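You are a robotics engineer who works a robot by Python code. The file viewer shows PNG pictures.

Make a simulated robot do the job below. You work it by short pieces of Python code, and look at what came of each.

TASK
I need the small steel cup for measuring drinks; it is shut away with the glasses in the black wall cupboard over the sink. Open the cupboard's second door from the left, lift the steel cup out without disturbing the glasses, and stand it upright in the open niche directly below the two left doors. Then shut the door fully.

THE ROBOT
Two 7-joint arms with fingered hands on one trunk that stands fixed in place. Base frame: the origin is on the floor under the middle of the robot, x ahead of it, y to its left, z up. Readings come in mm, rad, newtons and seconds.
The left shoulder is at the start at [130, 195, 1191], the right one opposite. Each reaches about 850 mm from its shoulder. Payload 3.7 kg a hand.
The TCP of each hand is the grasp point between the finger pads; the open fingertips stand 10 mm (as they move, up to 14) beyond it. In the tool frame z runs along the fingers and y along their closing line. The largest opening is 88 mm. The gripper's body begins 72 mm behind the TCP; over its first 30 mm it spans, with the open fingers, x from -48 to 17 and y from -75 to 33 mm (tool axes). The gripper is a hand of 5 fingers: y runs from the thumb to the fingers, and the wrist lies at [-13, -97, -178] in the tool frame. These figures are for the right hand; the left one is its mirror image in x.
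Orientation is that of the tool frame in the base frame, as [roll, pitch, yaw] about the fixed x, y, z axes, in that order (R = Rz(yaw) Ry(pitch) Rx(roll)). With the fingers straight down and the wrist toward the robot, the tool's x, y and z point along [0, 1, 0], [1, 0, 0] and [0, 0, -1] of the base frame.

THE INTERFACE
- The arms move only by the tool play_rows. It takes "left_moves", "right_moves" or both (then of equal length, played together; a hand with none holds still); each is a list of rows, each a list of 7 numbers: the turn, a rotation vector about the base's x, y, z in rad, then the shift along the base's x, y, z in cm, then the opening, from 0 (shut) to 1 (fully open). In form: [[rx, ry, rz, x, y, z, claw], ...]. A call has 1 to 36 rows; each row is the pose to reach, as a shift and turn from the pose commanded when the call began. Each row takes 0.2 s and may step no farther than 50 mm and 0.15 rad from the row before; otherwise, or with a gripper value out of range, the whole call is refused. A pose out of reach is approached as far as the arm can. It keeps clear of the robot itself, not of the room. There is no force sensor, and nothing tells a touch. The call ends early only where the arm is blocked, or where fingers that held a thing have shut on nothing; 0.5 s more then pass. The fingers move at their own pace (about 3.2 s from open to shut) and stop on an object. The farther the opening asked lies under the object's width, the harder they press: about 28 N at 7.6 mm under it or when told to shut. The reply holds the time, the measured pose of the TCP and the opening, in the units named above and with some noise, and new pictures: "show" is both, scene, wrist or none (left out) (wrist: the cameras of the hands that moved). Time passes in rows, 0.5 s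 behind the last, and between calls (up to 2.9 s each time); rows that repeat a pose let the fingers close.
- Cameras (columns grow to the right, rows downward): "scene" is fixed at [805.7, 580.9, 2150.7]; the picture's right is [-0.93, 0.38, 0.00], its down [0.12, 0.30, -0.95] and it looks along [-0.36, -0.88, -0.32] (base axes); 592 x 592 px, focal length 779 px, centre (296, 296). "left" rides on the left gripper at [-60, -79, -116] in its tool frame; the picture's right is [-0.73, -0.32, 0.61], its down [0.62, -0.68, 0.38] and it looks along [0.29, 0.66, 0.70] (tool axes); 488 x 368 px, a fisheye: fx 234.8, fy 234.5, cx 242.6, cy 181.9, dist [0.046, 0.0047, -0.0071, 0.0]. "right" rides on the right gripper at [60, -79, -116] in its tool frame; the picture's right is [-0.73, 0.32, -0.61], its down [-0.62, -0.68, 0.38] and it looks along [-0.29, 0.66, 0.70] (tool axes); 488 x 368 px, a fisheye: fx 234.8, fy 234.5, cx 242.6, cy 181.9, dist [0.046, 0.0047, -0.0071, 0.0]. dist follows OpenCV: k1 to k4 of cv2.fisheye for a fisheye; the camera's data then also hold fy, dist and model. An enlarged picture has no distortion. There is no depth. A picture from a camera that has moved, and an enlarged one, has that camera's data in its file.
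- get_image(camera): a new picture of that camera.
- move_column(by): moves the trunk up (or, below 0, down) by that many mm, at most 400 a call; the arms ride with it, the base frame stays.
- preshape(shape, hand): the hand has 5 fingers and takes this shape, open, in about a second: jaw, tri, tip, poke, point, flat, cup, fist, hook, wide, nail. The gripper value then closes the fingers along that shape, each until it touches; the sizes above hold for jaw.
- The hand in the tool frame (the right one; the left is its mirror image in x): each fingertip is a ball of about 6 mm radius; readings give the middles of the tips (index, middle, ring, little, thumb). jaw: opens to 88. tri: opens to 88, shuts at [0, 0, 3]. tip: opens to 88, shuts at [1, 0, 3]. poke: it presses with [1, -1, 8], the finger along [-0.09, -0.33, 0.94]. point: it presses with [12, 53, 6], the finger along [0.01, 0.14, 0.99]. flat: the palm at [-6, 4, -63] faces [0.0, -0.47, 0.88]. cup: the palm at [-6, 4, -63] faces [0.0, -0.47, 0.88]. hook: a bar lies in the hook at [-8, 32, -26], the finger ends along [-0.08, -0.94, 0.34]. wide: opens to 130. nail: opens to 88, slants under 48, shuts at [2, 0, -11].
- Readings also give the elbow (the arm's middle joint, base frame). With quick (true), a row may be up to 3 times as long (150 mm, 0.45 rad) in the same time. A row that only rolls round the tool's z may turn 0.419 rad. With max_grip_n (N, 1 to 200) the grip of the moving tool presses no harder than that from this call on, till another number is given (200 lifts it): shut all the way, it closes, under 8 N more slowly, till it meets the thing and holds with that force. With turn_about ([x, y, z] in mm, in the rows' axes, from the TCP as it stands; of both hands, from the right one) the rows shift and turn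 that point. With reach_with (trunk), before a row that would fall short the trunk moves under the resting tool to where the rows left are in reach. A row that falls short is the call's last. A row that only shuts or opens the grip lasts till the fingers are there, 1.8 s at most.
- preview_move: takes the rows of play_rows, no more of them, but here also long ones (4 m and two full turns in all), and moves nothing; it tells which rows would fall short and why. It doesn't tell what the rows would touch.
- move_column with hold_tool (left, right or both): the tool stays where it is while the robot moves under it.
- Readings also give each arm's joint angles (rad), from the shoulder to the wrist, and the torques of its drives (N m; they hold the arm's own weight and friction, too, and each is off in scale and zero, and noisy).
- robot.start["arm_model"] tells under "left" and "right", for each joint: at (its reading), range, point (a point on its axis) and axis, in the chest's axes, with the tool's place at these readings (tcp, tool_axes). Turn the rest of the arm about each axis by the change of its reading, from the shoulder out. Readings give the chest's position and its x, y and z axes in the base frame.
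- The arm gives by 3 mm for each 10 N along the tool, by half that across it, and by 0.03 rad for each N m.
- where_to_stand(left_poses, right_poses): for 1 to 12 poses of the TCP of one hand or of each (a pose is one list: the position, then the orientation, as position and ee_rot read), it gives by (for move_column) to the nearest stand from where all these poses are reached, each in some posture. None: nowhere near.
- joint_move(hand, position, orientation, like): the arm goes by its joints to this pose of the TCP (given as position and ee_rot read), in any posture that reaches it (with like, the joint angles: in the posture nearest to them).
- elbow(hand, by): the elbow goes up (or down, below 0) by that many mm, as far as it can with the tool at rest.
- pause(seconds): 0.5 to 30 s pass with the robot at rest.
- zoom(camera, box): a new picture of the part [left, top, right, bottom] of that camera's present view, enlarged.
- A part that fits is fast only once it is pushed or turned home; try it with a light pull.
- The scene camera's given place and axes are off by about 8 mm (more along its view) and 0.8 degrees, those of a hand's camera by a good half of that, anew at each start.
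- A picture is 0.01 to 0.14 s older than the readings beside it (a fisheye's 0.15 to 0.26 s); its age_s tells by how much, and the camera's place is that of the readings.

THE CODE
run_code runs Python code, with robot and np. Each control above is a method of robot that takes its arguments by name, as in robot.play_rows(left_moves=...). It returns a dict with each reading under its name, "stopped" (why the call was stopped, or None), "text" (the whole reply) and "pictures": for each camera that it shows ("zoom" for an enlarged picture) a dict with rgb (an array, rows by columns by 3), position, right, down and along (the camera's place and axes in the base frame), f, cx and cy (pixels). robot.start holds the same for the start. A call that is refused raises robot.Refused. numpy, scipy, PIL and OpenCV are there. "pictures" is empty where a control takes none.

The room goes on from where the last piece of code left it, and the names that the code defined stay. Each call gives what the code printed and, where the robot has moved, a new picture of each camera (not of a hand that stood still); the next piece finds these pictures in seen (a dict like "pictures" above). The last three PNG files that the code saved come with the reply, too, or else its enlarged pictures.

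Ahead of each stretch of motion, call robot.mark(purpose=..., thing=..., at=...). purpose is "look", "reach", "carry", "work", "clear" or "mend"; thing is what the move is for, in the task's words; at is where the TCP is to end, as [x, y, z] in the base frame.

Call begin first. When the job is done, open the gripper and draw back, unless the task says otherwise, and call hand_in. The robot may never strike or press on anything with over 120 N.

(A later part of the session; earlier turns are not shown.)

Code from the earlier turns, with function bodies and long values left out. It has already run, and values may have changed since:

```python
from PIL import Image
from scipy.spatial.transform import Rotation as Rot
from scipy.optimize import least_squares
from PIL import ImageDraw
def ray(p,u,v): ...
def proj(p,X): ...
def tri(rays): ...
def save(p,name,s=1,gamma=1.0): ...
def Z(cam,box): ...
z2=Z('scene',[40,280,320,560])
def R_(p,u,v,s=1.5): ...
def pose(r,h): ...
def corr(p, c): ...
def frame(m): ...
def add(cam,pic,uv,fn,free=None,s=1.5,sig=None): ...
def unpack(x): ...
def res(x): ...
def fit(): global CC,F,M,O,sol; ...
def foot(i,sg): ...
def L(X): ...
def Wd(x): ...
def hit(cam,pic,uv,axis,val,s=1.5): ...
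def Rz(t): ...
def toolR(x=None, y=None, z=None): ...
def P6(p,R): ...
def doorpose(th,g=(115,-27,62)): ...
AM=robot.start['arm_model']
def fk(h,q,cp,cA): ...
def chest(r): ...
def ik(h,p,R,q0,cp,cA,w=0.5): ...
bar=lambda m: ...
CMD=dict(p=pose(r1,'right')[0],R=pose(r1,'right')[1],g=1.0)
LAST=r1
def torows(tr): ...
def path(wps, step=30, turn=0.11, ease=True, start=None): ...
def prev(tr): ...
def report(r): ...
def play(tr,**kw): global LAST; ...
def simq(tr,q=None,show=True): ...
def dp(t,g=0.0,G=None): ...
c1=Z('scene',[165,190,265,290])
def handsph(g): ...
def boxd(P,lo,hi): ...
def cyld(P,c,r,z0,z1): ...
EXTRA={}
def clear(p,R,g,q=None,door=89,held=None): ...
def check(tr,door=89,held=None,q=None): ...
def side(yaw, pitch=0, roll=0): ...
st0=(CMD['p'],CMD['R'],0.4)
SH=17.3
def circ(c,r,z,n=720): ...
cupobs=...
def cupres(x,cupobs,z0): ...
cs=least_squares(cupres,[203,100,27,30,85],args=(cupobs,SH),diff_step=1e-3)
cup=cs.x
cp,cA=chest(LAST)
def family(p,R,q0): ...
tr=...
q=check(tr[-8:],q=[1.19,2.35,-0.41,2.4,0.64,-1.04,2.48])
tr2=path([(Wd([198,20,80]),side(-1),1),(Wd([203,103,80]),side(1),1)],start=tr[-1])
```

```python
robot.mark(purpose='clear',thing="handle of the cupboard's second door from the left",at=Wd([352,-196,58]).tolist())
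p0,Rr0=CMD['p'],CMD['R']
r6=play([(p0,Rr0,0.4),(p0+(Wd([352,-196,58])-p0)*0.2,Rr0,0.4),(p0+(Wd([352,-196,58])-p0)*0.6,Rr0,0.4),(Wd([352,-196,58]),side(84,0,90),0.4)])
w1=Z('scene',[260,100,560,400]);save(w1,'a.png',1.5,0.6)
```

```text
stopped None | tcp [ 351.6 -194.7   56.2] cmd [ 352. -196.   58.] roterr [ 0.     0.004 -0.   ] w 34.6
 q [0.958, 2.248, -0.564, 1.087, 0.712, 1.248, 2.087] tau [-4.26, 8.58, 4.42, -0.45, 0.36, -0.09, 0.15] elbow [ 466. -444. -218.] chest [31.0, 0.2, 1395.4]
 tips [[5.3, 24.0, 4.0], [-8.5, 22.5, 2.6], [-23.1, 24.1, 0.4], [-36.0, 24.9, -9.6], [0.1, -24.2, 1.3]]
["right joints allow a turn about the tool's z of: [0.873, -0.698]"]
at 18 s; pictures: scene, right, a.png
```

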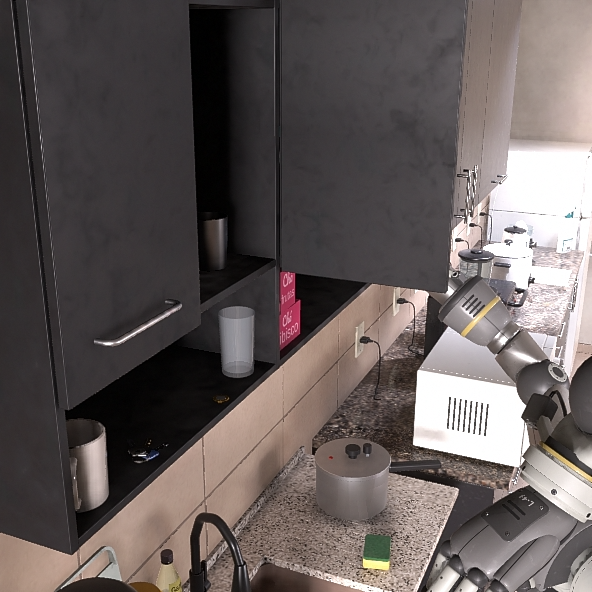

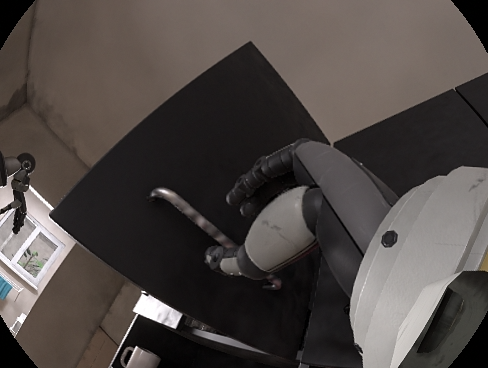

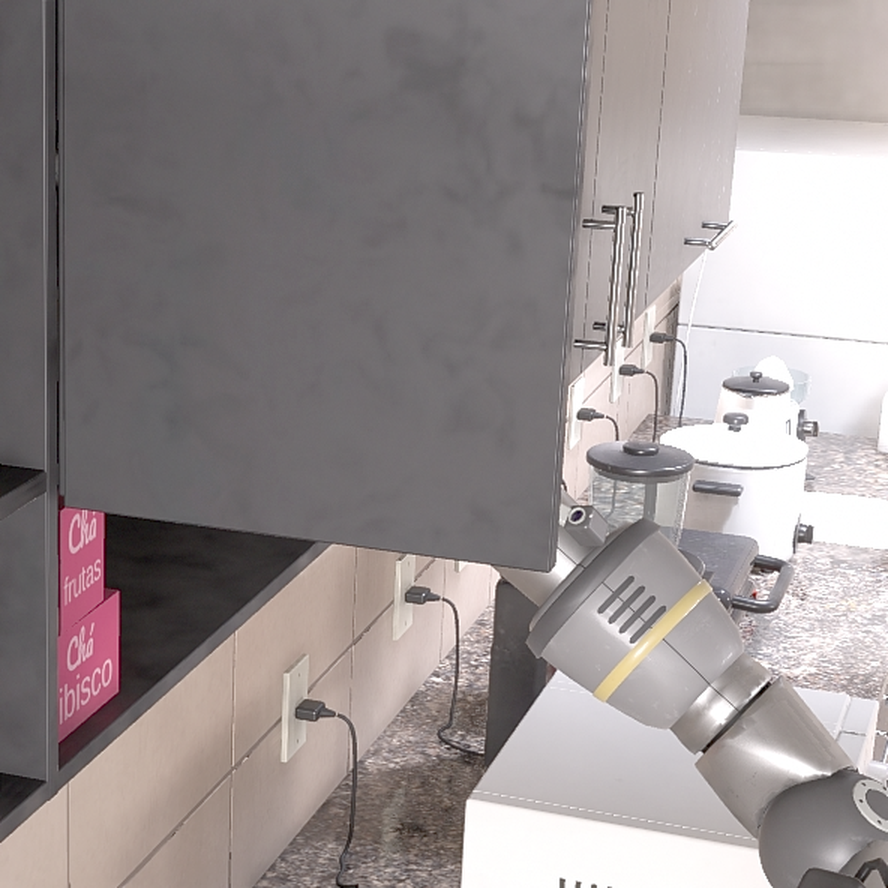

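```python
robot.mark(purpose='reach',thing='small steel cup',at=Wd([203,103,80]).tolist())
tr=path([(Wd([358,-200,-30]),side(72,0,80),0.4),(Wd([303,-200,-80]),side(56,0,62),0.45),(Wd([198,-178,-62]),side(35,0,36),0.68),(Wd([160,-125,20]),side(19,0,14),0.92),(Wd([160,-100,50]),side(14,0,8),1.0)],step=35,turn=0.125)
r7=play(tr)
save(robot.get_image(camera='right')['pictures']['right'],'b.png',2,0.6)
```

```text
stopped None | tcp [160.  -97.3  48. ] cmd [ 160. -100.   50.] roterr [ 0.002  0.001 -0.001] w 86.4
 q [0.288, 2.313, 0.412, 1.787, 0.836, -1.62, 2.627] tau [3.57, 9.05, 3.42, -4.44, -0.93, 0.34, 0.03] elbow [ 370. -391. -119.] chest [31.2, 0.1, 1395.8]
 tips [[4.7, 48.7, 3.1], [-9.2, 49.4, 4.4], [-23.2, 49.8, 0.2], [-35.6, 47.1, -15.3], [0.2, -50.6, 0.7]]
["right joints allow a turn about the tool's z of: [0.698, -6.283]"]
at 22 s; pictures: scene, right, b.png
```

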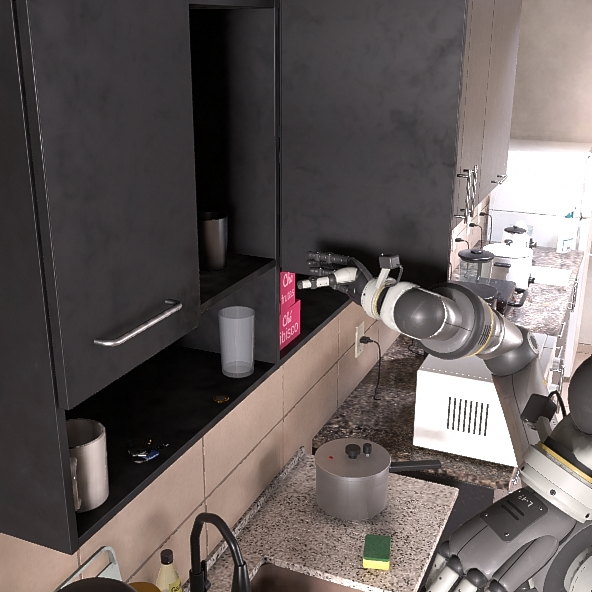

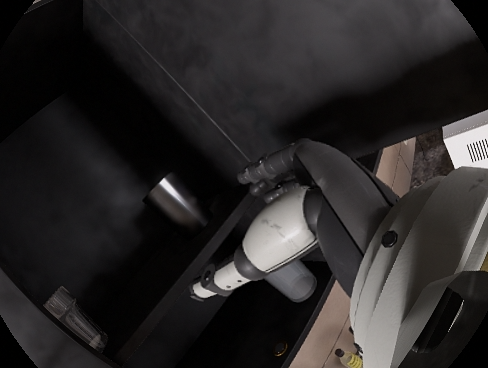

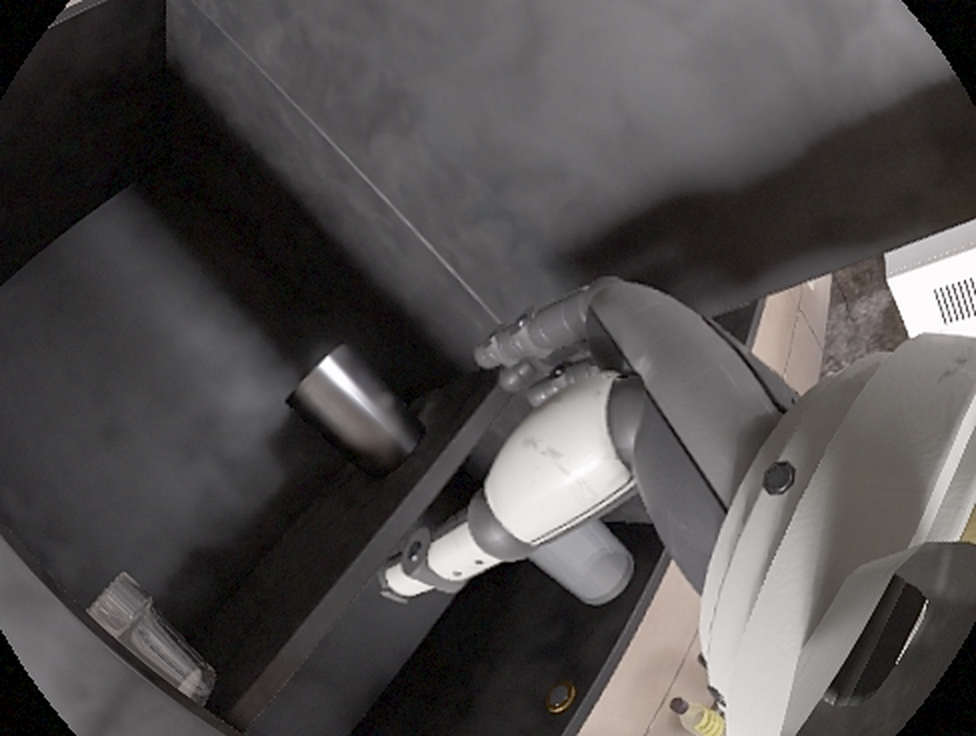

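```python
h1=Z('right',[125,150,225,250]);h2=Z('right',[20,230,158,368]);h3=Z('right',[200,250,318,368])
save(h1,'a.png',2,0.45);save(h2,'b.png',2,0.5);save(h3,'c.png',2,0.5)
im=Image.open('a.png');d=ImageDraw.Draw(im)
for rr,zz in ((cup[2],SH),(cup[3],SH+cup[4])):
    for u,v in proj(corr(h1,CC['r']),circ(cup[:2],rr,zz,40))*2: d.ellipse([u-1.5,v-1.5,u+1.5,v+1.5],fill='red')
im.save('a.png')
```

```text
at 22 s; pictures: b.png, c.png, a.png
```

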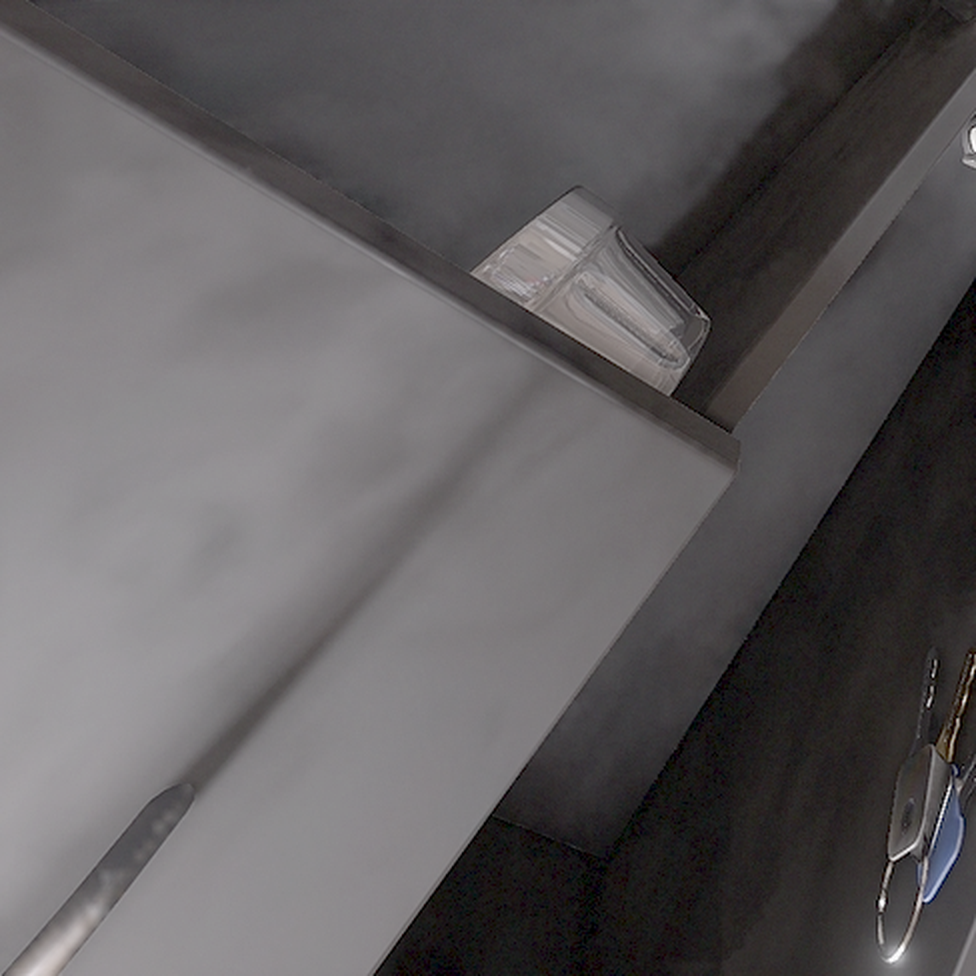

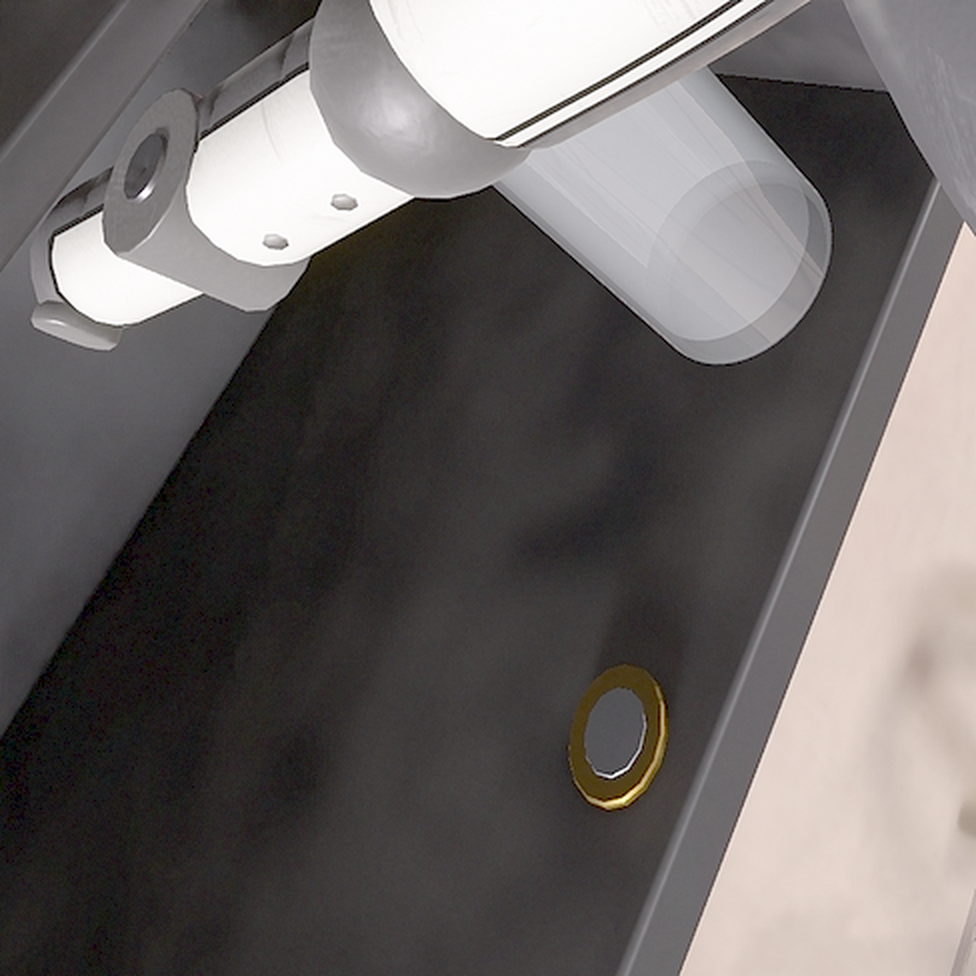

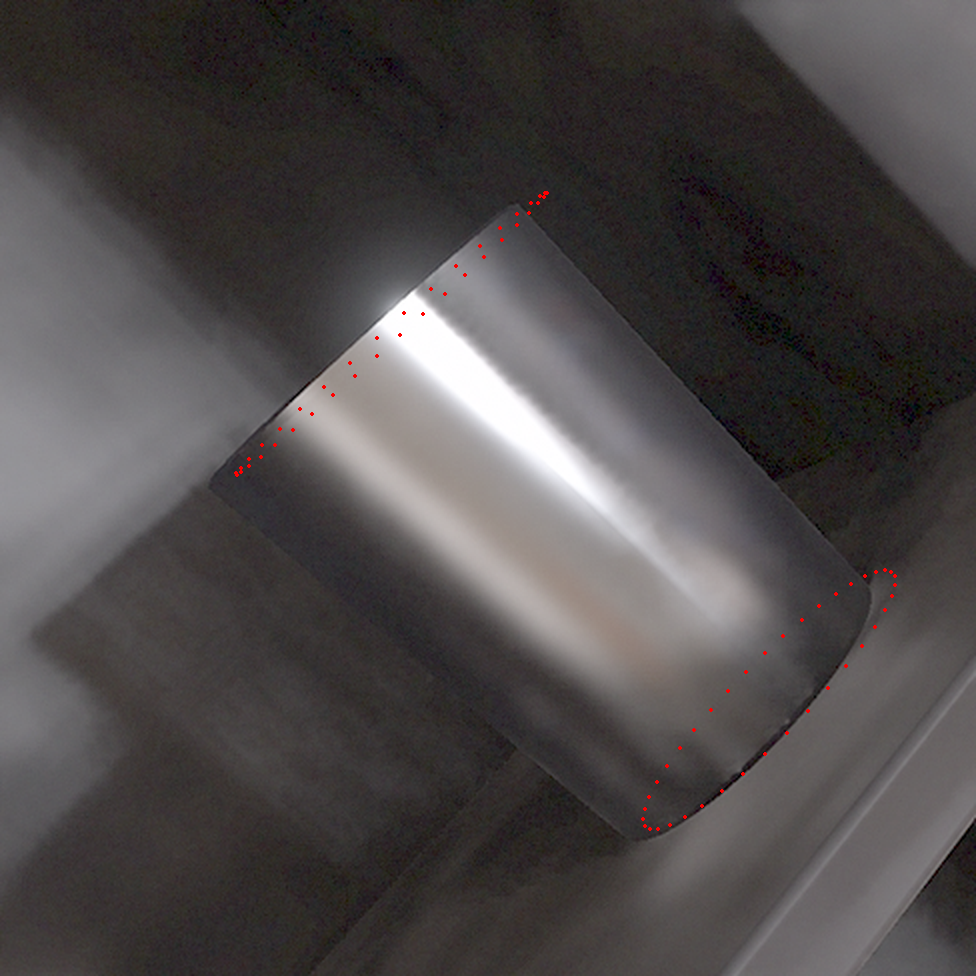

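```python
cupobs+=[('r',h1,2,'side',[(525,212),(778,480),(860,576),(215,490),(515,745),(625,835)]),('r',h1,2,'bot',[(700,808),(770,745),(830,675)]),('r',h1,2,'top',[(212,480),(515,204)])]
cs=least_squares(cupres,cup,args=(cupobs,SH),diff_step=1e-3);print(cs.x,cs.fun);cup=cs.x
print('glass',hit('r',h2,(705,325),2,SH,2),'coin',hit('r',h3,(617,735),2,M['nz']+2,2),hit('s',z2,(574,374),2,M['nz']+2))
print('coin tri',L(tri([ray(corr(h3,CC['r']),617/2,733/2),ray(corr(z2,CC['s']),574/1.5,374/1.5)])[0]))
print('shelf edge',hit('r',h1,(850,815),1,18,2),'niche edge',hit('r',h3,(760,620),1,18,2))
EXTRA['cup']=(cup[:2],cup[3]-0.7,SH,SH+cup[4]);EXTRA['glass']=((-20,75),36,SH,SH+100)
OFF=np.array([0,2.0,-1.9]) # measured minus commanded
GC=np.array([cup[0],cup[1]+4,SH+63])-OFF
tr=path([(Wd([166,-62,78]),side(5,0,2),1),(Wd([190,5,82]),side(-2),1),(Wd([GC[0]-1,50,GC[2]]),side(-1),1),(Wd(GC),side(2),1)],step=25)
check(tr);prev(tr)
```

```text
[199.101 100.704  28.817  33.304  89.946] [ 0.337  0.181  0.063  0.608  0.033  0.087  0.35   1.319  0.976  0.923  0.305  1.48  -1.192  0.321 -0.217  0.183  0.557  0.278  0.98   1.071  1.308  0.312
  0.389]
glass [-13.531  98.64   17.3  ] coin [ 121.3     40.    -184.844] [ 121.558   41.664 -184.844]
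coin tri [ 121.666   41.373 -185.268]
shelf edge [174.911  18.     17.22 ] niche edge [ 155.582   18.    -186.812]
0 [161. -94.  57.] 1.0 [ 0.25  2.34  0.43  1.74  0.85 -1.63  2.63] [(10, 'door', 39), (67, 'handle', 16), (96, 'shelf', 14)]
1 [162. -80.  70.] 1.0 [ 0.18  2.39  0.44  1.63  0.86 -1.63  2.65] [(12, 'door', 40), (64, 'handle', 23), (89, 'shelf', 14)]
2 [166. -60.  78.] 1.0 [ 0.1   2.43  0.45  1.49  0.87 -1.64  2.68] [(11, 'door', 41), (64, 'handle', 23), (77, 'shelf', 14)]
3 [174. -39.  80.] 1.0 [ 0.04  2.44  0.44  1.4   0.86 -1.62  2.68] [(5, 'door', 41), (59, 'handle', 23), (61, 'shelf', 14)]
4 [183. -16.  82.] 1.0 [-0.02  2.45  0.43  1.31  0.85 -1.58  2.68] [(4, 'door', 41), (47, 'shelf', 14), (56, 'wall', 7)]
5 [190.   7.  82.] 1.0 [-0.09  2.47  0.43  1.2   0.84 -1.55  2.68] [(11, 'door', 41), (32, 'shelf', 21), (42, 'wall', 7)]
6 [196.  30.  82.] 1.0 [-0.14  2.46  0.43  1.1   0.84 -1.48  2.66] [(16, 'door', 41), (22, 'shelf', 21), (32, 'wall', 8)]
7 [198.  53.  82.] 1.0 [-0.21  2.47  0.44  0.99  0.85 -1.4   2.64] [(20, 'shelf', 23), (22, 'door', 23), (27, 'cup', 7)]
8 [199.  77.  82.] 1.0 [-0.28  2.48  0.46  0.87  0.87 -1.31  2.6 ] [(14, 'cup', 7), (17, 'shelf', 24), (28, 'wall', 23)]
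9 [199.  94.  82.] 1.0 [-0.35  2.49  0.48  0.76  0.89 -1.24  2.57] [(10, 'cup', 7), (14, 'shelf', 26), (27, 'wall', 23)]
10 [199. 103.  82.] 1.0 [-0.39  2.5   0.5   0.69  0.9  -1.2   2.55] [(10, 'cup', 28), (14, 'shelf', 26), (26, 'wall', 23)]
every row is in reach
right fingertips at the last pose, as now bent (base frame): [[451.0, -701.0, 1832.0], [453.0, -703.0, 1818.0], [449.0, -701.0, 1804.0], [440.0, -688.0, 1791.0], [518.0, -628.0, 1827.0]]
at 22 s; pictures: scene
```

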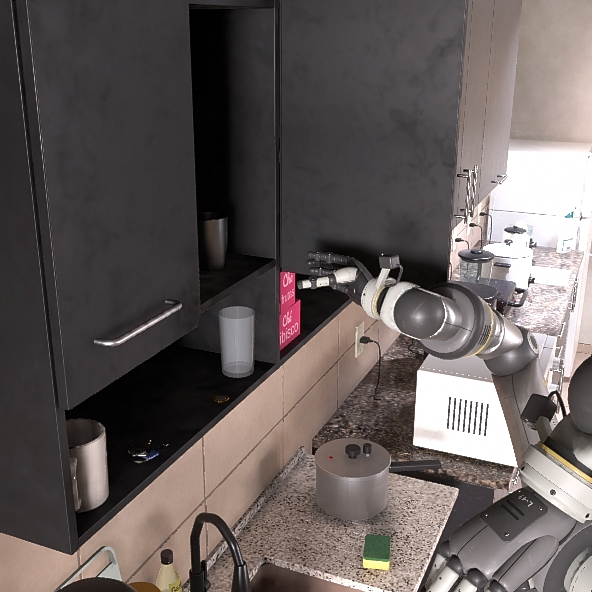

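```python
tr=path([(Wd([158,-62,76]),side(5,0,2),1),(Wd([178,0,82]),side(-2),1),(Wd([GC[0]-2,50,GC[2]]),side(-1),1),(Wd(GC),side(2),1)],step=25)
check(tr)
r8=play(tr)
h1=Z('right',[110,70,340,300]);save(h1,'a.png',2,0.55)
c2=Z('scene',[175,180,315,320]);save(c2,'b.png',1.5,0.55)
```

```text
0 [159. -94.  56.] 1.0 [ 0.25  2.34  0.43  1.74  0.85 -1.63  2.64] [(11, 'door', 39), (68, 'handle', 16), (96, 'shelf', 14)]
1 [158. -79.  68.] 1.0 [ 0.17  2.4   0.44  1.62  0.87 -1.64  2.66] [(14, 'door', 40), (69, 'handle', 23), (88, 'shelf', 14)]
2 [158. -59.  77.] 1.0 [ 0.07  2.45  0.46  1.49  0.88 -1.65  2.69] [(12, 'door', 41), (72, 'handle', 16), (75, 'shelf', 14)]
3 [163. -37.  80.] 1.0 [ 0.01  2.46  0.45  1.39  0.87 -1.62  2.7 ] [(10, 'door', 41), (59, 'shelf', 14), (70, 'handle', 23)]
4 [173. -14.  82.] 1.0 [-0.05  2.48  0.44  1.28  0.86 -1.59  2.7 ] [(13, 'door', 41), (46, 'shelf', 14), (65, 'wall', 7)]
5 [181.   9.  82.] 1.0 [-0.11  2.48  0.44  1.18  0.85 -1.55  2.69] [(18, 'door', 41), (30, 'shelf', 21), (50, 'wall', 7)]
6 [192.  31.  82.] 1.0 [-0.15  2.47  0.44  1.1   0.84 -1.48  2.66] [(18, 'door', 41), (22, 'shelf', 21), (35, 'wall', 8)]
7 [197.  53.  82.] 1.0 [-0.21  2.47  0.44  0.99  0.85 -1.4   2.64] [(20, 'shelf', 23), (23, 'door', 23), (27, 'cup', 7)]
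8 [199.  76.  82.] 1.0 [-0.28  2.48  0.46  0.87  0.87 -1.31  2.6 ] [(14, 'cup', 7), (17, 'shelf', 24), (28, 'wall', 23)]
9 [199.  94.  82.] 1.0 [-0.35  2.49  0.48  0.76  0.89 -1.24  2.57] [(10, 'cup', 7), (14, 'shelf', 26), (27, 'wall', 23)]
10 [199. 103.  82.] 1.0 [-0.39  2.5   0.5   0.69  0.9  -1.2   2.55] [(10, 'cup', 28), (14, 'shelf', 26), (26, 'wall', 23)]
stopped None | tcp [198.9 104.8  79.8] cmd [199.1 102.7  82.2] roterr [ 0.     0.002 -0.003] w 81.0
 q [-0.443, 2.442, 0.733, 0.686, 0.721, -1.257, 2.494] tau [10.93, 10.18, 1.93, -1.8, -0.69, 0.62, 0.04] elbow [ 216. -298. -120.] chest [31.1, 0.1, 1395.8]
 tips [[4.7, 48.5, 2.6], [-9.2, 49.4, 4.4], [-23.2, 49.8, 0.2], [-36.3, 45.9, -15.3], [0.0, -51.3, 0.9]]
["right joints allow a turn about the tool's z of: [0.175, -2.967]"]
at 26 s; pictures: scene, right, a.png, b.png
```

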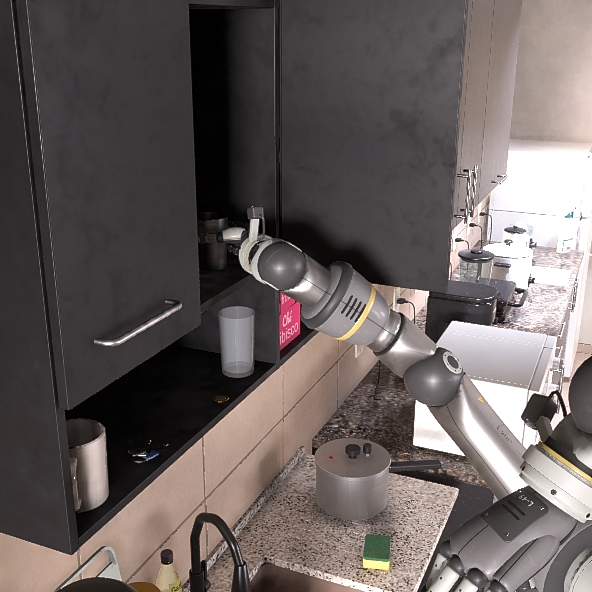

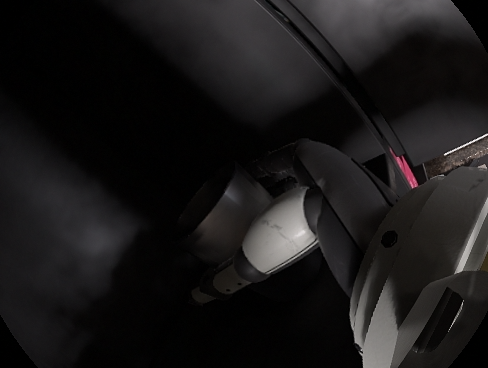

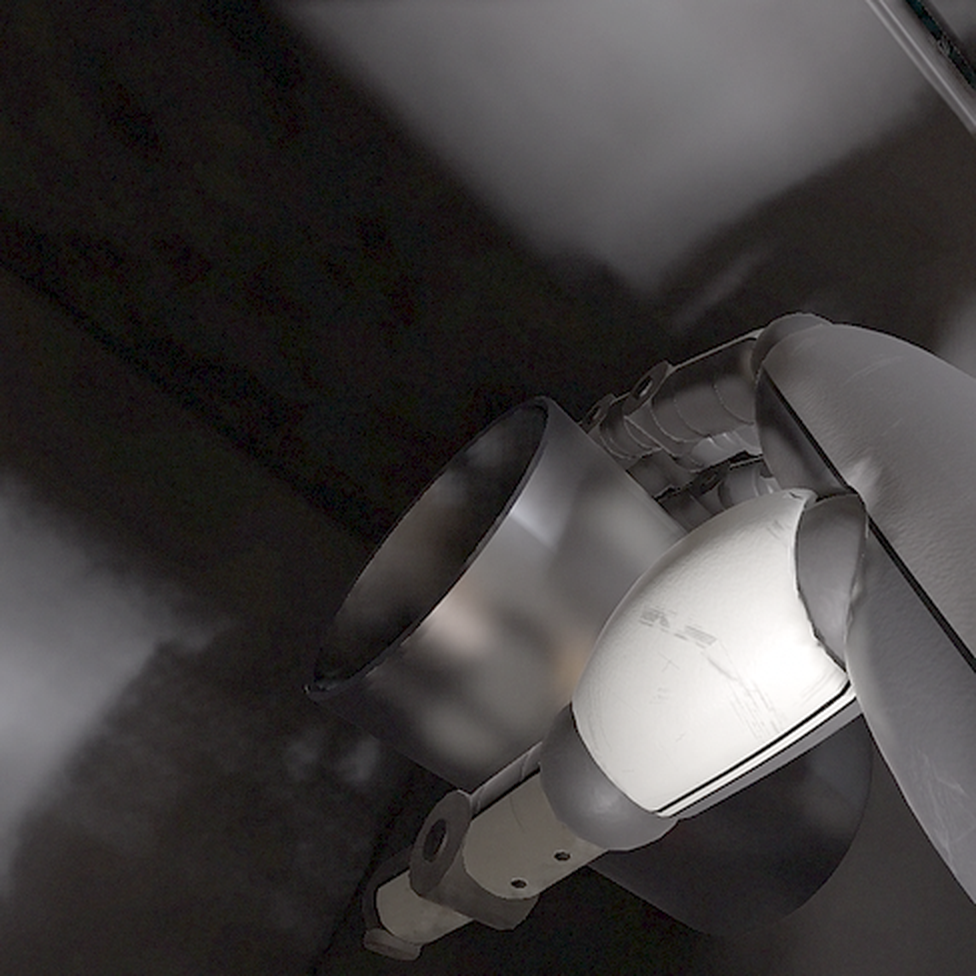

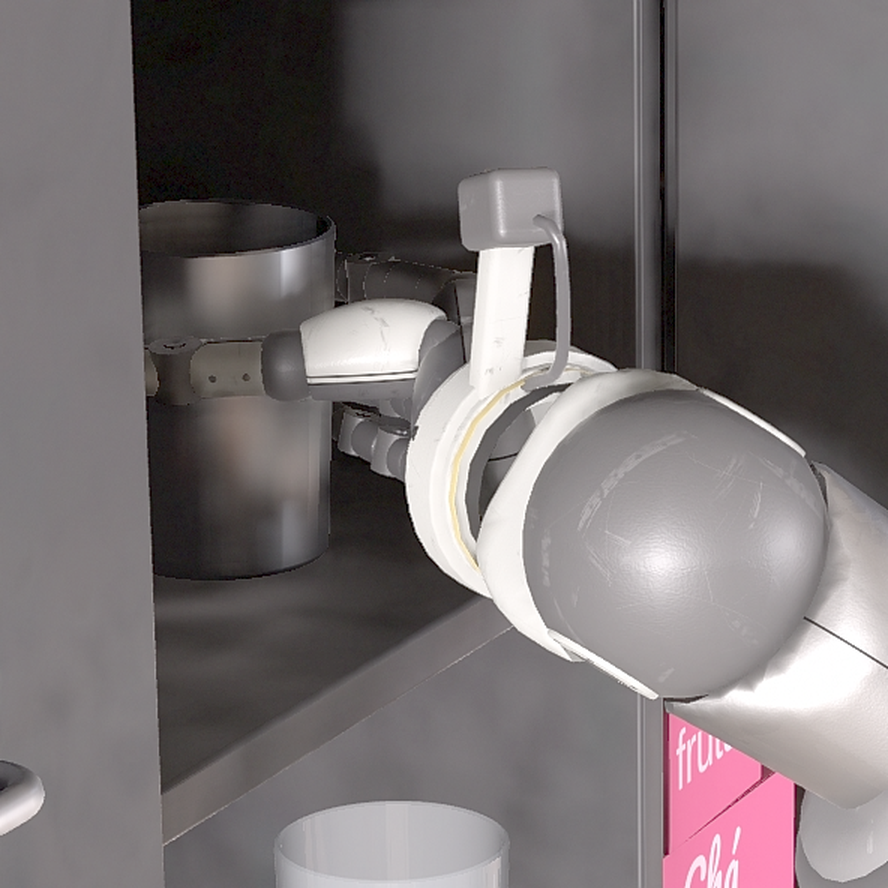

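```python
ob2=[('r',h1,2,'top',[(307,690),(543,396),(420,492),(470,575),(370,672),(530,478)]),('r',h1,2,'side',[(685,528),(460,787),(665,917)]),('r',h1,2,'bot',[(730,936),(820,885),(870,780)]),
('s',c2,1.5,'top',[(210,200),(335,225),(200,257),(290,248)]),('s',c2,1.5,'bot',[(220,580),(300,566)])]
cs=least_squares(cupres,cup,args=(ob2,SH),diff_step=1e-3);print(cs.x,cs.fun.round(1));print(cupres(cup,ob2,SH).round(1))
```

```text
[197.79  102.81   29.318  34.686  89.65 ] [ 0.6  0.8  0.5  0.6  0.1  0.4 -0.6 -0.5  1.1  0.2  0.2  0.3  0.2  1.6  0.6  0.2  1.   0.4]
[ 2.1  1.4  0.6  1.   0.9  0.3 -2.   2.5  3.6  1.9  0.2  1.5  0.2  0.5  0.1  0.   0.9  1. ]
at 26 s; pictures: none, as the robot has not moved
```

```python
r9=play([(CMD['p'],CMD['R'],0.55)],max_grip_n=14)
h1=Z('right',[110,70,340,300]);save(h1,'a.png',2,0.55)
c2=Z('scene',[175,180,315,320]);save(c2,'b.png',1.5,0.55)
```

```text
stopped None | tcp [198.9 104.9  80.1] cmd [199.1 102.7  82.2] roterr [ 0.     0.002 -0.003] w 55.7
 q [-0.445, 2.442, 0.733, 0.684, 0.723, -1.255, 2.494] tau [11.25, 9.51, 1.84, -1.12, -0.68, 0.48, 0.08] elbow [ 219. -297. -119.] chest [31.2, 0.1, 1395.8]
 tips [[4.8, 35.1, 2.4], [-9.1, 34.7, 3.9], [-22.9, 35.0, 0.2], [-35.8, 33.7, -10.4], [0.9, -33.8, 3.4]]
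["right joints allow a turn about the tool's z of: [0.175, -2.967]"]
at 29 s; pictures: scene, right, a.png, b.png
```

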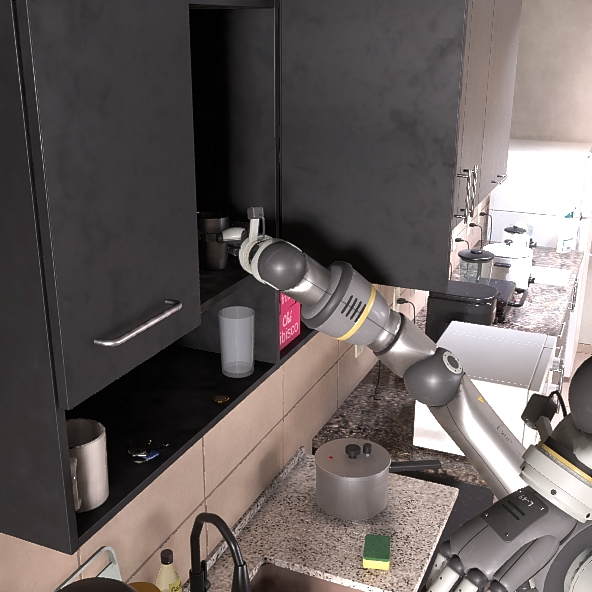

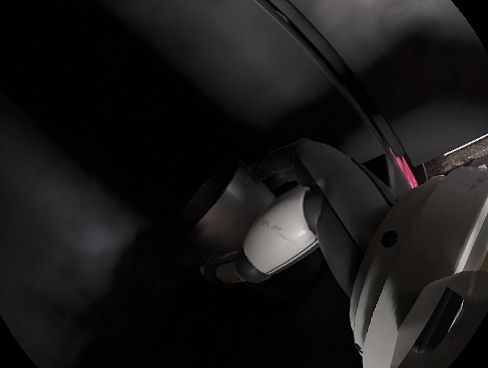

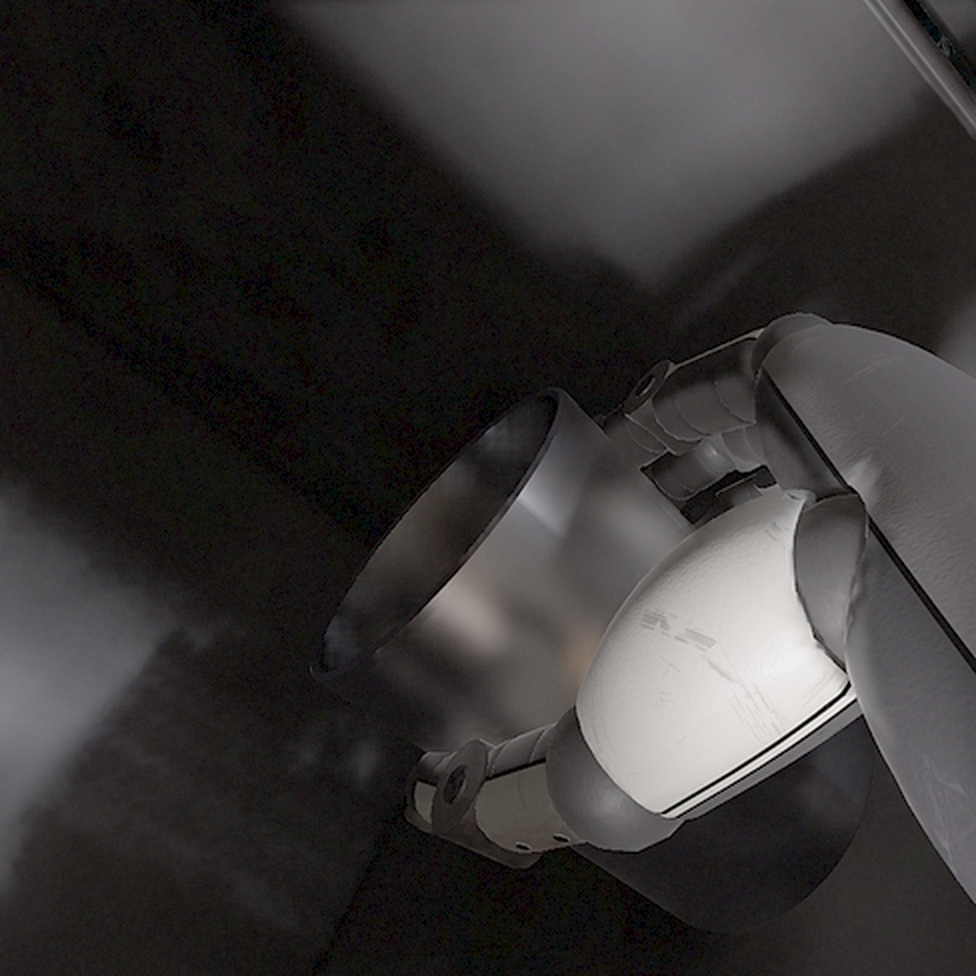

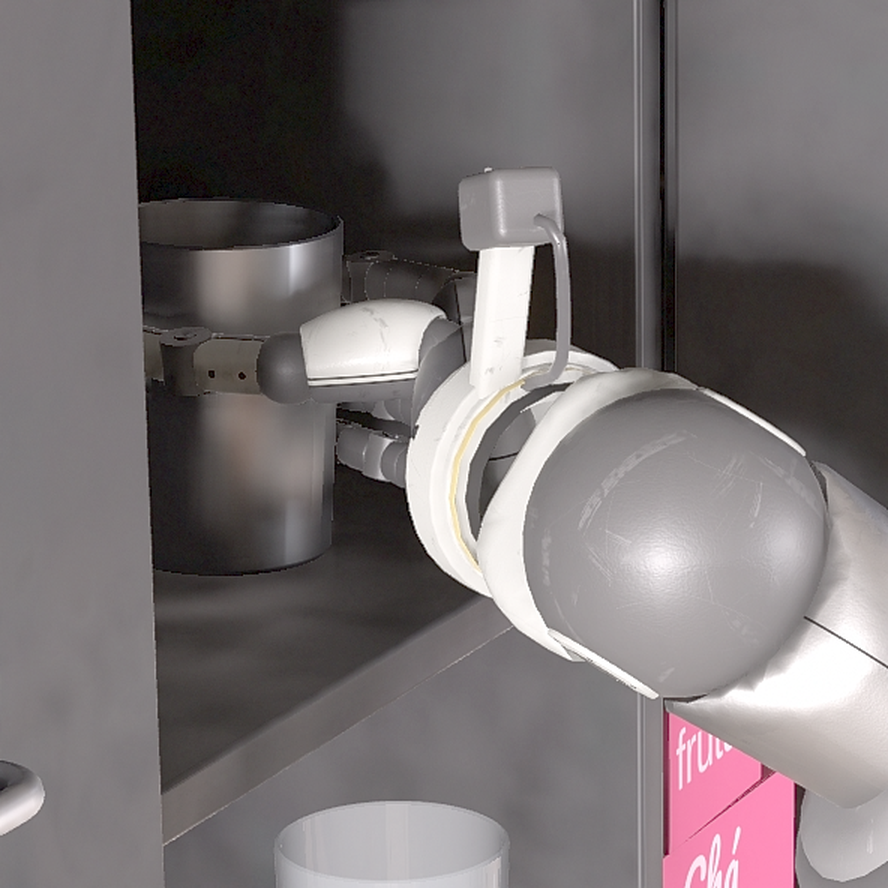

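```python
EXTRA.pop('cup',None);EXTRA['keys']=((-75,65),45,-187,-177);EXTRA['coin']=((121.5,41),15,-187,-184)
t=np.linspace(0,2*np.pi,16,endpoint=False)
HELD=np.r_[np.stack([0*t+27,33.5*np.cos(t),33.5*np.sin(t)-3,0*t+1],1),np.stack([0*t-62,29*np.cos(t),29*np.sin(t)-3,0*t+1],1)]
g=0.55
trA=path([(Wd([198,96,93]),side(2),g),(Wd([194,72,97]),side(2),g)],step=12)
trB=path([(Wd([180,30,97]),side(1),g),(Wd([155,-20,96]),side(3),g),(Wd([130,-62,82]),side(8),g),(Wd([90,-74,-10]),side(16),g),(Wd([55,-62,-90]),side(20),g),(Wd([46,-20,-104]),side(20),g),(Wd([42,85,-106]),side(18),g),(Wd([42,105,-112]),side(18),g)],step=28,start=trA[-1])
check(trA+trB+[(Wd([42,105,-123]),side(18),g)],held=HELD);prev(trA+trB+[(Wd([42,105,-123]),side(18),g)])
```

```text
0 [199. 101.  86.] 0.55 [-0.44  2.45  0.74  0.68  0.73 -1.26  2.48] [(5, 'shelf', 53), (37, 'wall', 23), (49, 'door3', 23)]
1 [198.  98.  92.] 0.55 [-0.44  2.46  0.74  0.66  0.73 -1.25  2.46] [(11, 'shelf', 53), (38, 'wall', 23), (50, 'door3', 23)]
2 [197.  92.  95.] 0.55 [-0.42  2.46  0.74  0.69  0.73 -1.27  2.47] [(14, 'shelf', 53), (39, 'wall', 23), (48, 'door', 73)]
3 [196.  83.  96.] 0.55 [-0.39  2.45  0.73  0.74  0.72 -1.31  2.48] [(16, 'shelf', 53), (40, 'wall', 23), (43, 'door', 73)]
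4 [195.  76.  97.] 0.55 [-0.36  2.44  0.73  0.79  0.72 -1.34  2.48] [(16, 'shelf', 53), (39, 'door', 73), (42, 'wall', 23)]
5 [194.  72.  97.] 0.55 [-0.35  2.43  0.73  0.82  0.71 -1.35  2.49] [(16, 'shelf', 53), (37, 'door', 73), (42, 'wall', 23)]
6 [191.  63.  97.] 0.55 [-0.33  2.42  0.72  0.87  0.7  -1.39  2.5 ] [(16, 'shelf', 53), (33, 'door', 73), (45, 'wall', 23)]
7 [185.  44.  97.] 0.55 [-0.28  2.41  0.71  0.97  0.69 -1.46  2.52] [(16, 'shelf', 53), (29, 'door', 73), (52, 'wall', 9)]
8 [175.  19.  97.] 0.55 [-0.23  2.4   0.71  1.08  0.69 -1.55  2.55] [(16, 'shelf', 54), (24, 'door', 73), (66, 'wall', 8)]
9 [163.  -5.  97.] 0.55 [-0.18  2.4   0.72  1.18  0.7  -1.62  2.56] [(16, 'shelf', 56), (21, 'door', 73), (75, 'handle', 72)]
10 [151. -28.  95.] 0.55 [-0.14  2.39  0.73  1.28  0.72 -1.67  2.57] [(18, 'door', 73), (25, 'shelf', 57), (77, 'handle', 72)]
11 [137. -54.  88.] 0.55 [-0.1   2.37  0.75  1.4   0.74 -1.73  2.6 ] [(16, 'door', 73), (46, 'shelf', 57), (81, 'handle', 71)]
12 [125. -64.  76.] 0.55 [-0.08  2.35  0.76  1.49  0.76 -1.75  2.63] [(18, 'door', 73), (56, 'shelf', 57), (86, 'handle', 71)]
13 [114. -69.  55.] 0.55 [-0.07  2.31  0.76  1.59  0.76 -1.78  2.67] [(24, 'door', 73), (61, 'shelf', 57), (93, 'handle', 71)]
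14 [104. -72.  27.] 0.55 [-0.07  2.26  0.76  1.7   0.75 -1.8   2.73] [(36, 'door', 73), (70, 'shelf', 40), (96, 'door1', 43)]
15 [ 94. -74.  -1.] 0.55 [-0.07  2.21  0.75  1.8   0.74 -1.81  2.79] [(50, 'door', 73), (61, 'shelf', 40), (89, 'door1', 43)]
16 [ 83. -74. -27.] 0.55 [-0.09  2.18  0.74  1.88  0.72 -1.82  2.85] [(60, 'shelf', 40), (64, 'door', 73), (81, 'door1', 42)]
17 [ 71. -71. -55.] 0.55 [-0.12  2.16  0.72  1.94  0.7  -1.83  2.91] [(64, 'shelf', 40), (75, 'door1', 42), (80, 'door', 73)]
18 [ 61. -66. -79.] 0.55 [-0.16  2.14  0.71  1.99  0.68 -1.83  2.97] [(73, 'floor', 56), (74, 'shelf', 40), (79, 'door1', 42)]
19 [ 53. -58. -94.] 0.55 [-0.19  2.13  0.7   2.    0.66 -1.81  3.  ] [(58, 'floor', 56), (80, 'shelf', 40), (82, 'coin', 55)]
20 [  47.  -30. -103.] 0.55 [-0.27  2.12  0.72  1.93  0.61 -1.76  3.  ] [(30, 'floor', 56), (62, 'coin', 54), (77, 'shelf', 40)]
21 [  45.   -4. -105.] 0.55 [-0.32  2.13  0.72  1.85  0.58 -1.69  3.  ] [(19, 'floor', 55), (48, 'coin', 54), (66, 'keys', 59)]
22 [  43.   23. -105.] 0.55 [-0.37  2.14  0.72  1.76  0.57 -1.63  3.  ] [(19, 'floor', 53), (39, 'coin', 53), (54, 'keys', 59)]
23 [  42.   50. -105.] 0.55 [-0.43  2.17  0.72  1.65  0.56 -1.56  3.  ] [(19, 'floor', 53), (36, 'coin', 23), (46, 'keys', 60)]
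24 [  42.   77. -106.] 0.55 [-0.48  2.19  0.72  1.55  0.55 -1.49  3.  ] [(18, 'floor', 53), (33, 'coin', 24), (45, 'keys', 60)]
25 [  42.   96. -109.] 0.55 [-0.53  2.21  0.73  1.47  0.55 -1.44  3.  ] [(15, 'floor', 53), (31, 'coin', 25), (41, 'door1', 36)]
26 [  42.  105. -112.] 0.55 [-0.55  2.21  0.74  1.44  0.54 -1.42  3.  ] [(12, 'floor', 53), (28, 'coin', 25), (38, 'door1', 36)]
27 [  42.  105. -123.] 0.55 [-0.59  2.18  0.79  1.46  0.5  -1.44  3.  ] [(1, 'floor', 53), (19, 'coin', 25), (47, 'door1', 36)]
every row is in reach
right fingertips at the last pose, as now bent (base frame): [[582.0, -587.0, 1627.0], [583.0, -588.0, 1613.0], [580.0, -586.0, 1599.0], [571.0, -580.0, 1586.0], [613.0, -526.0, 1623.0]]
at 29 s; pictures: scene
```

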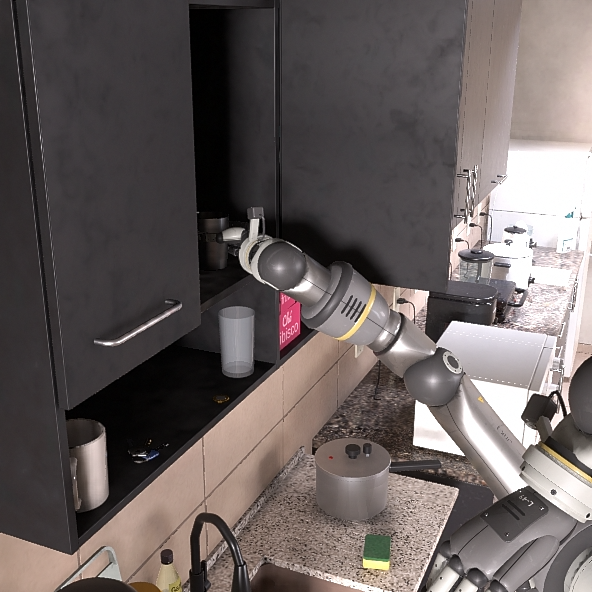

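```python
robot.mark(purpose='carry',thing='small steel cup',at=Wd([42,105,-123]).tolist())
r10=play(trA)
h1=Z('right',[110,70,340,300]);save(h1,'a.png',2,0.55)
c2=Z('scene',[175,180,315,320]);save(c2,'b.png',1.5,0.55)
```

```text
stopped None | tcp [194.2  73.   94.9] cmd [194.  72.  97.] roterr [ 0.001  0.004 -0.004] w 55.3
 q [-0.356, 2.433, 0.726, 0.813, 0.71, -1.351, 2.496] tau [10.88, 9.94, 2.26, -1.79, -0.87, 0.63, 0.08] elbow [ 235. -309. -112.] chest [31.1, 0.1, 1395.8]
 tips [[4.8, 35.1, 2.4], [-10.0, 34.8, 3.3], [-23.1, 34.4, -0.1], [-36.0, 33.2, -10.4], [0.9, -33.8, 3.4]]
["right joints allow a turn about the tool's z of: [0.349, -3.142]"]
at 31 s; pictures: scene, right, a.png, b.png
```

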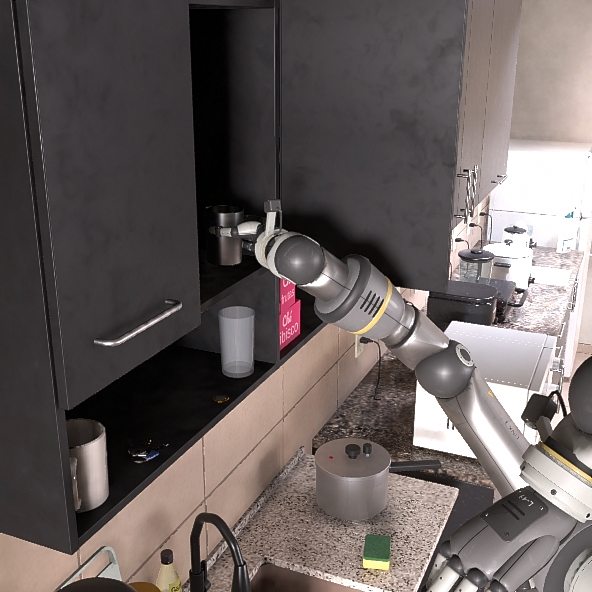

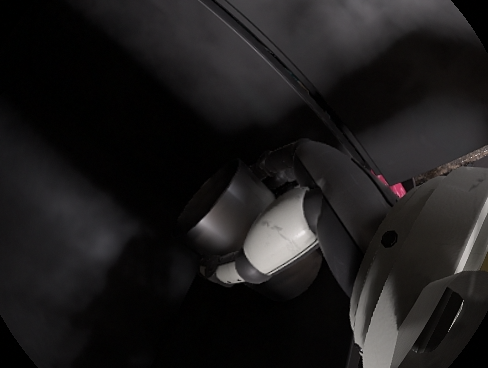

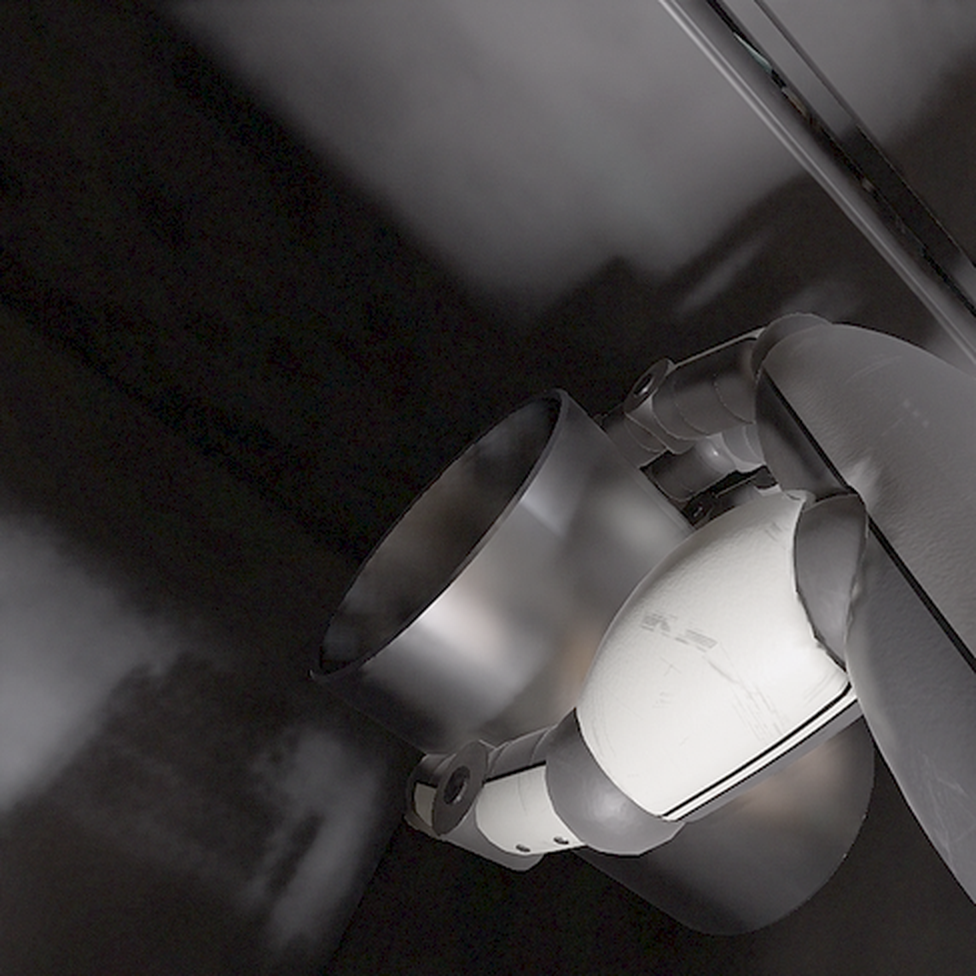

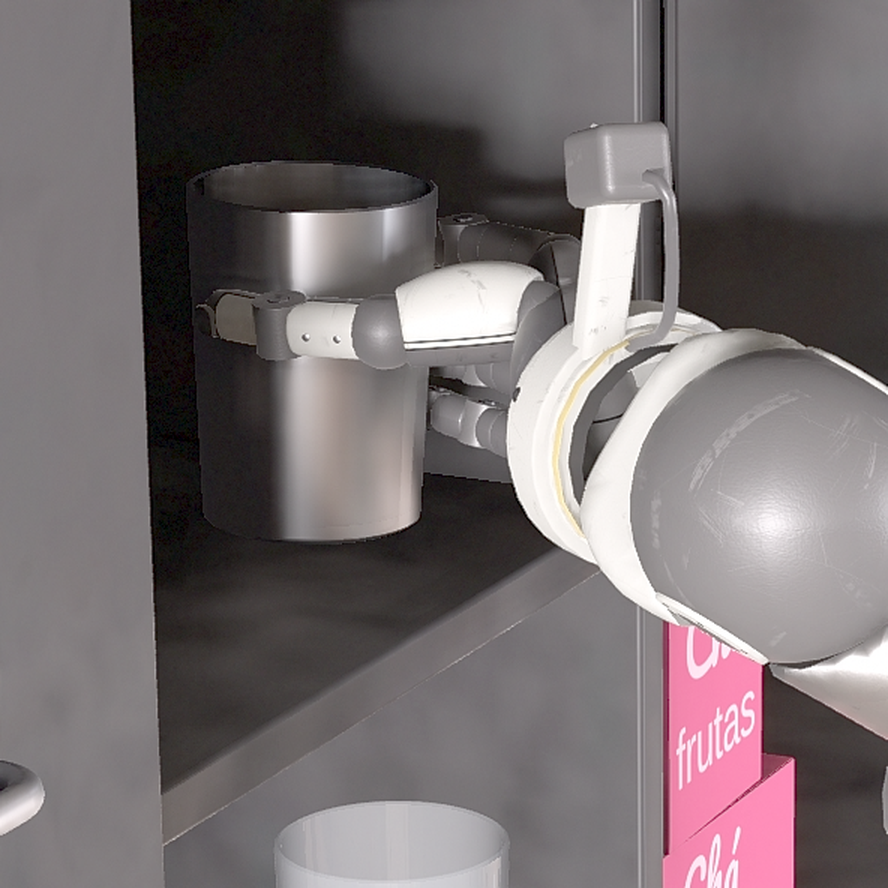

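```python
robot.mark(purpose='carry',thing='small steel cup',at=Wd([42,102,-123]).tolist())
trB=path([(Wd([180,30,97]),side(1),g),(Wd([155,-20,96]),side(3),g),(Wd([128,-60,82]),side(8),g),(Wd([90,-70,-10]),side(19),g),(Wd([58,-58,-88]),side(27),g),(Wd([48,-20,-102]),side(28),g),(Wd([42,85,-106]),side(25),g),(Wd([42,102,-113]),side(25),g)],step=28)
print(min(clear(*x,q,89,HELD)[0] for x,q in zip(trB,simq(trB,show=False))))
r11=play(trB)
h1=Z('right',[130,90,400,360]);save(h1,'a.png',2,0.55)
c2=Z('scene',[110,300,250,440]);save(c2,'b.png',1.5,0.55)
```

```text
(11, 'floor', 53)
stopped None | tcp [  41.4  103.9 -115.3] cmd [  42.  102. -113.] roterr [ 0.003  0.001 -0.003] w 55.3
 q [-0.496, 2.133, 0.724, 1.504, 0.525, -1.306, 2.974] tau [11.79, 10.64, 5.65, -2.93, -0.97, 0.27, 0.13] elbow [ 284. -262. -191.] chest [31.2, 0.1, 1395.6]
 tips [[4.8, 35.1, 2.4], [-10.0, 34.8, 3.3], [-23.3, 34.1, 0.6], [-35.2, 33.2, -10.4], [0.9, -33.8, 3.4]]
["right joints allow a turn about the tool's z of: [0.698, -3.491]"]
at 35 s; pictures: scene, right, a.png, b.png
```

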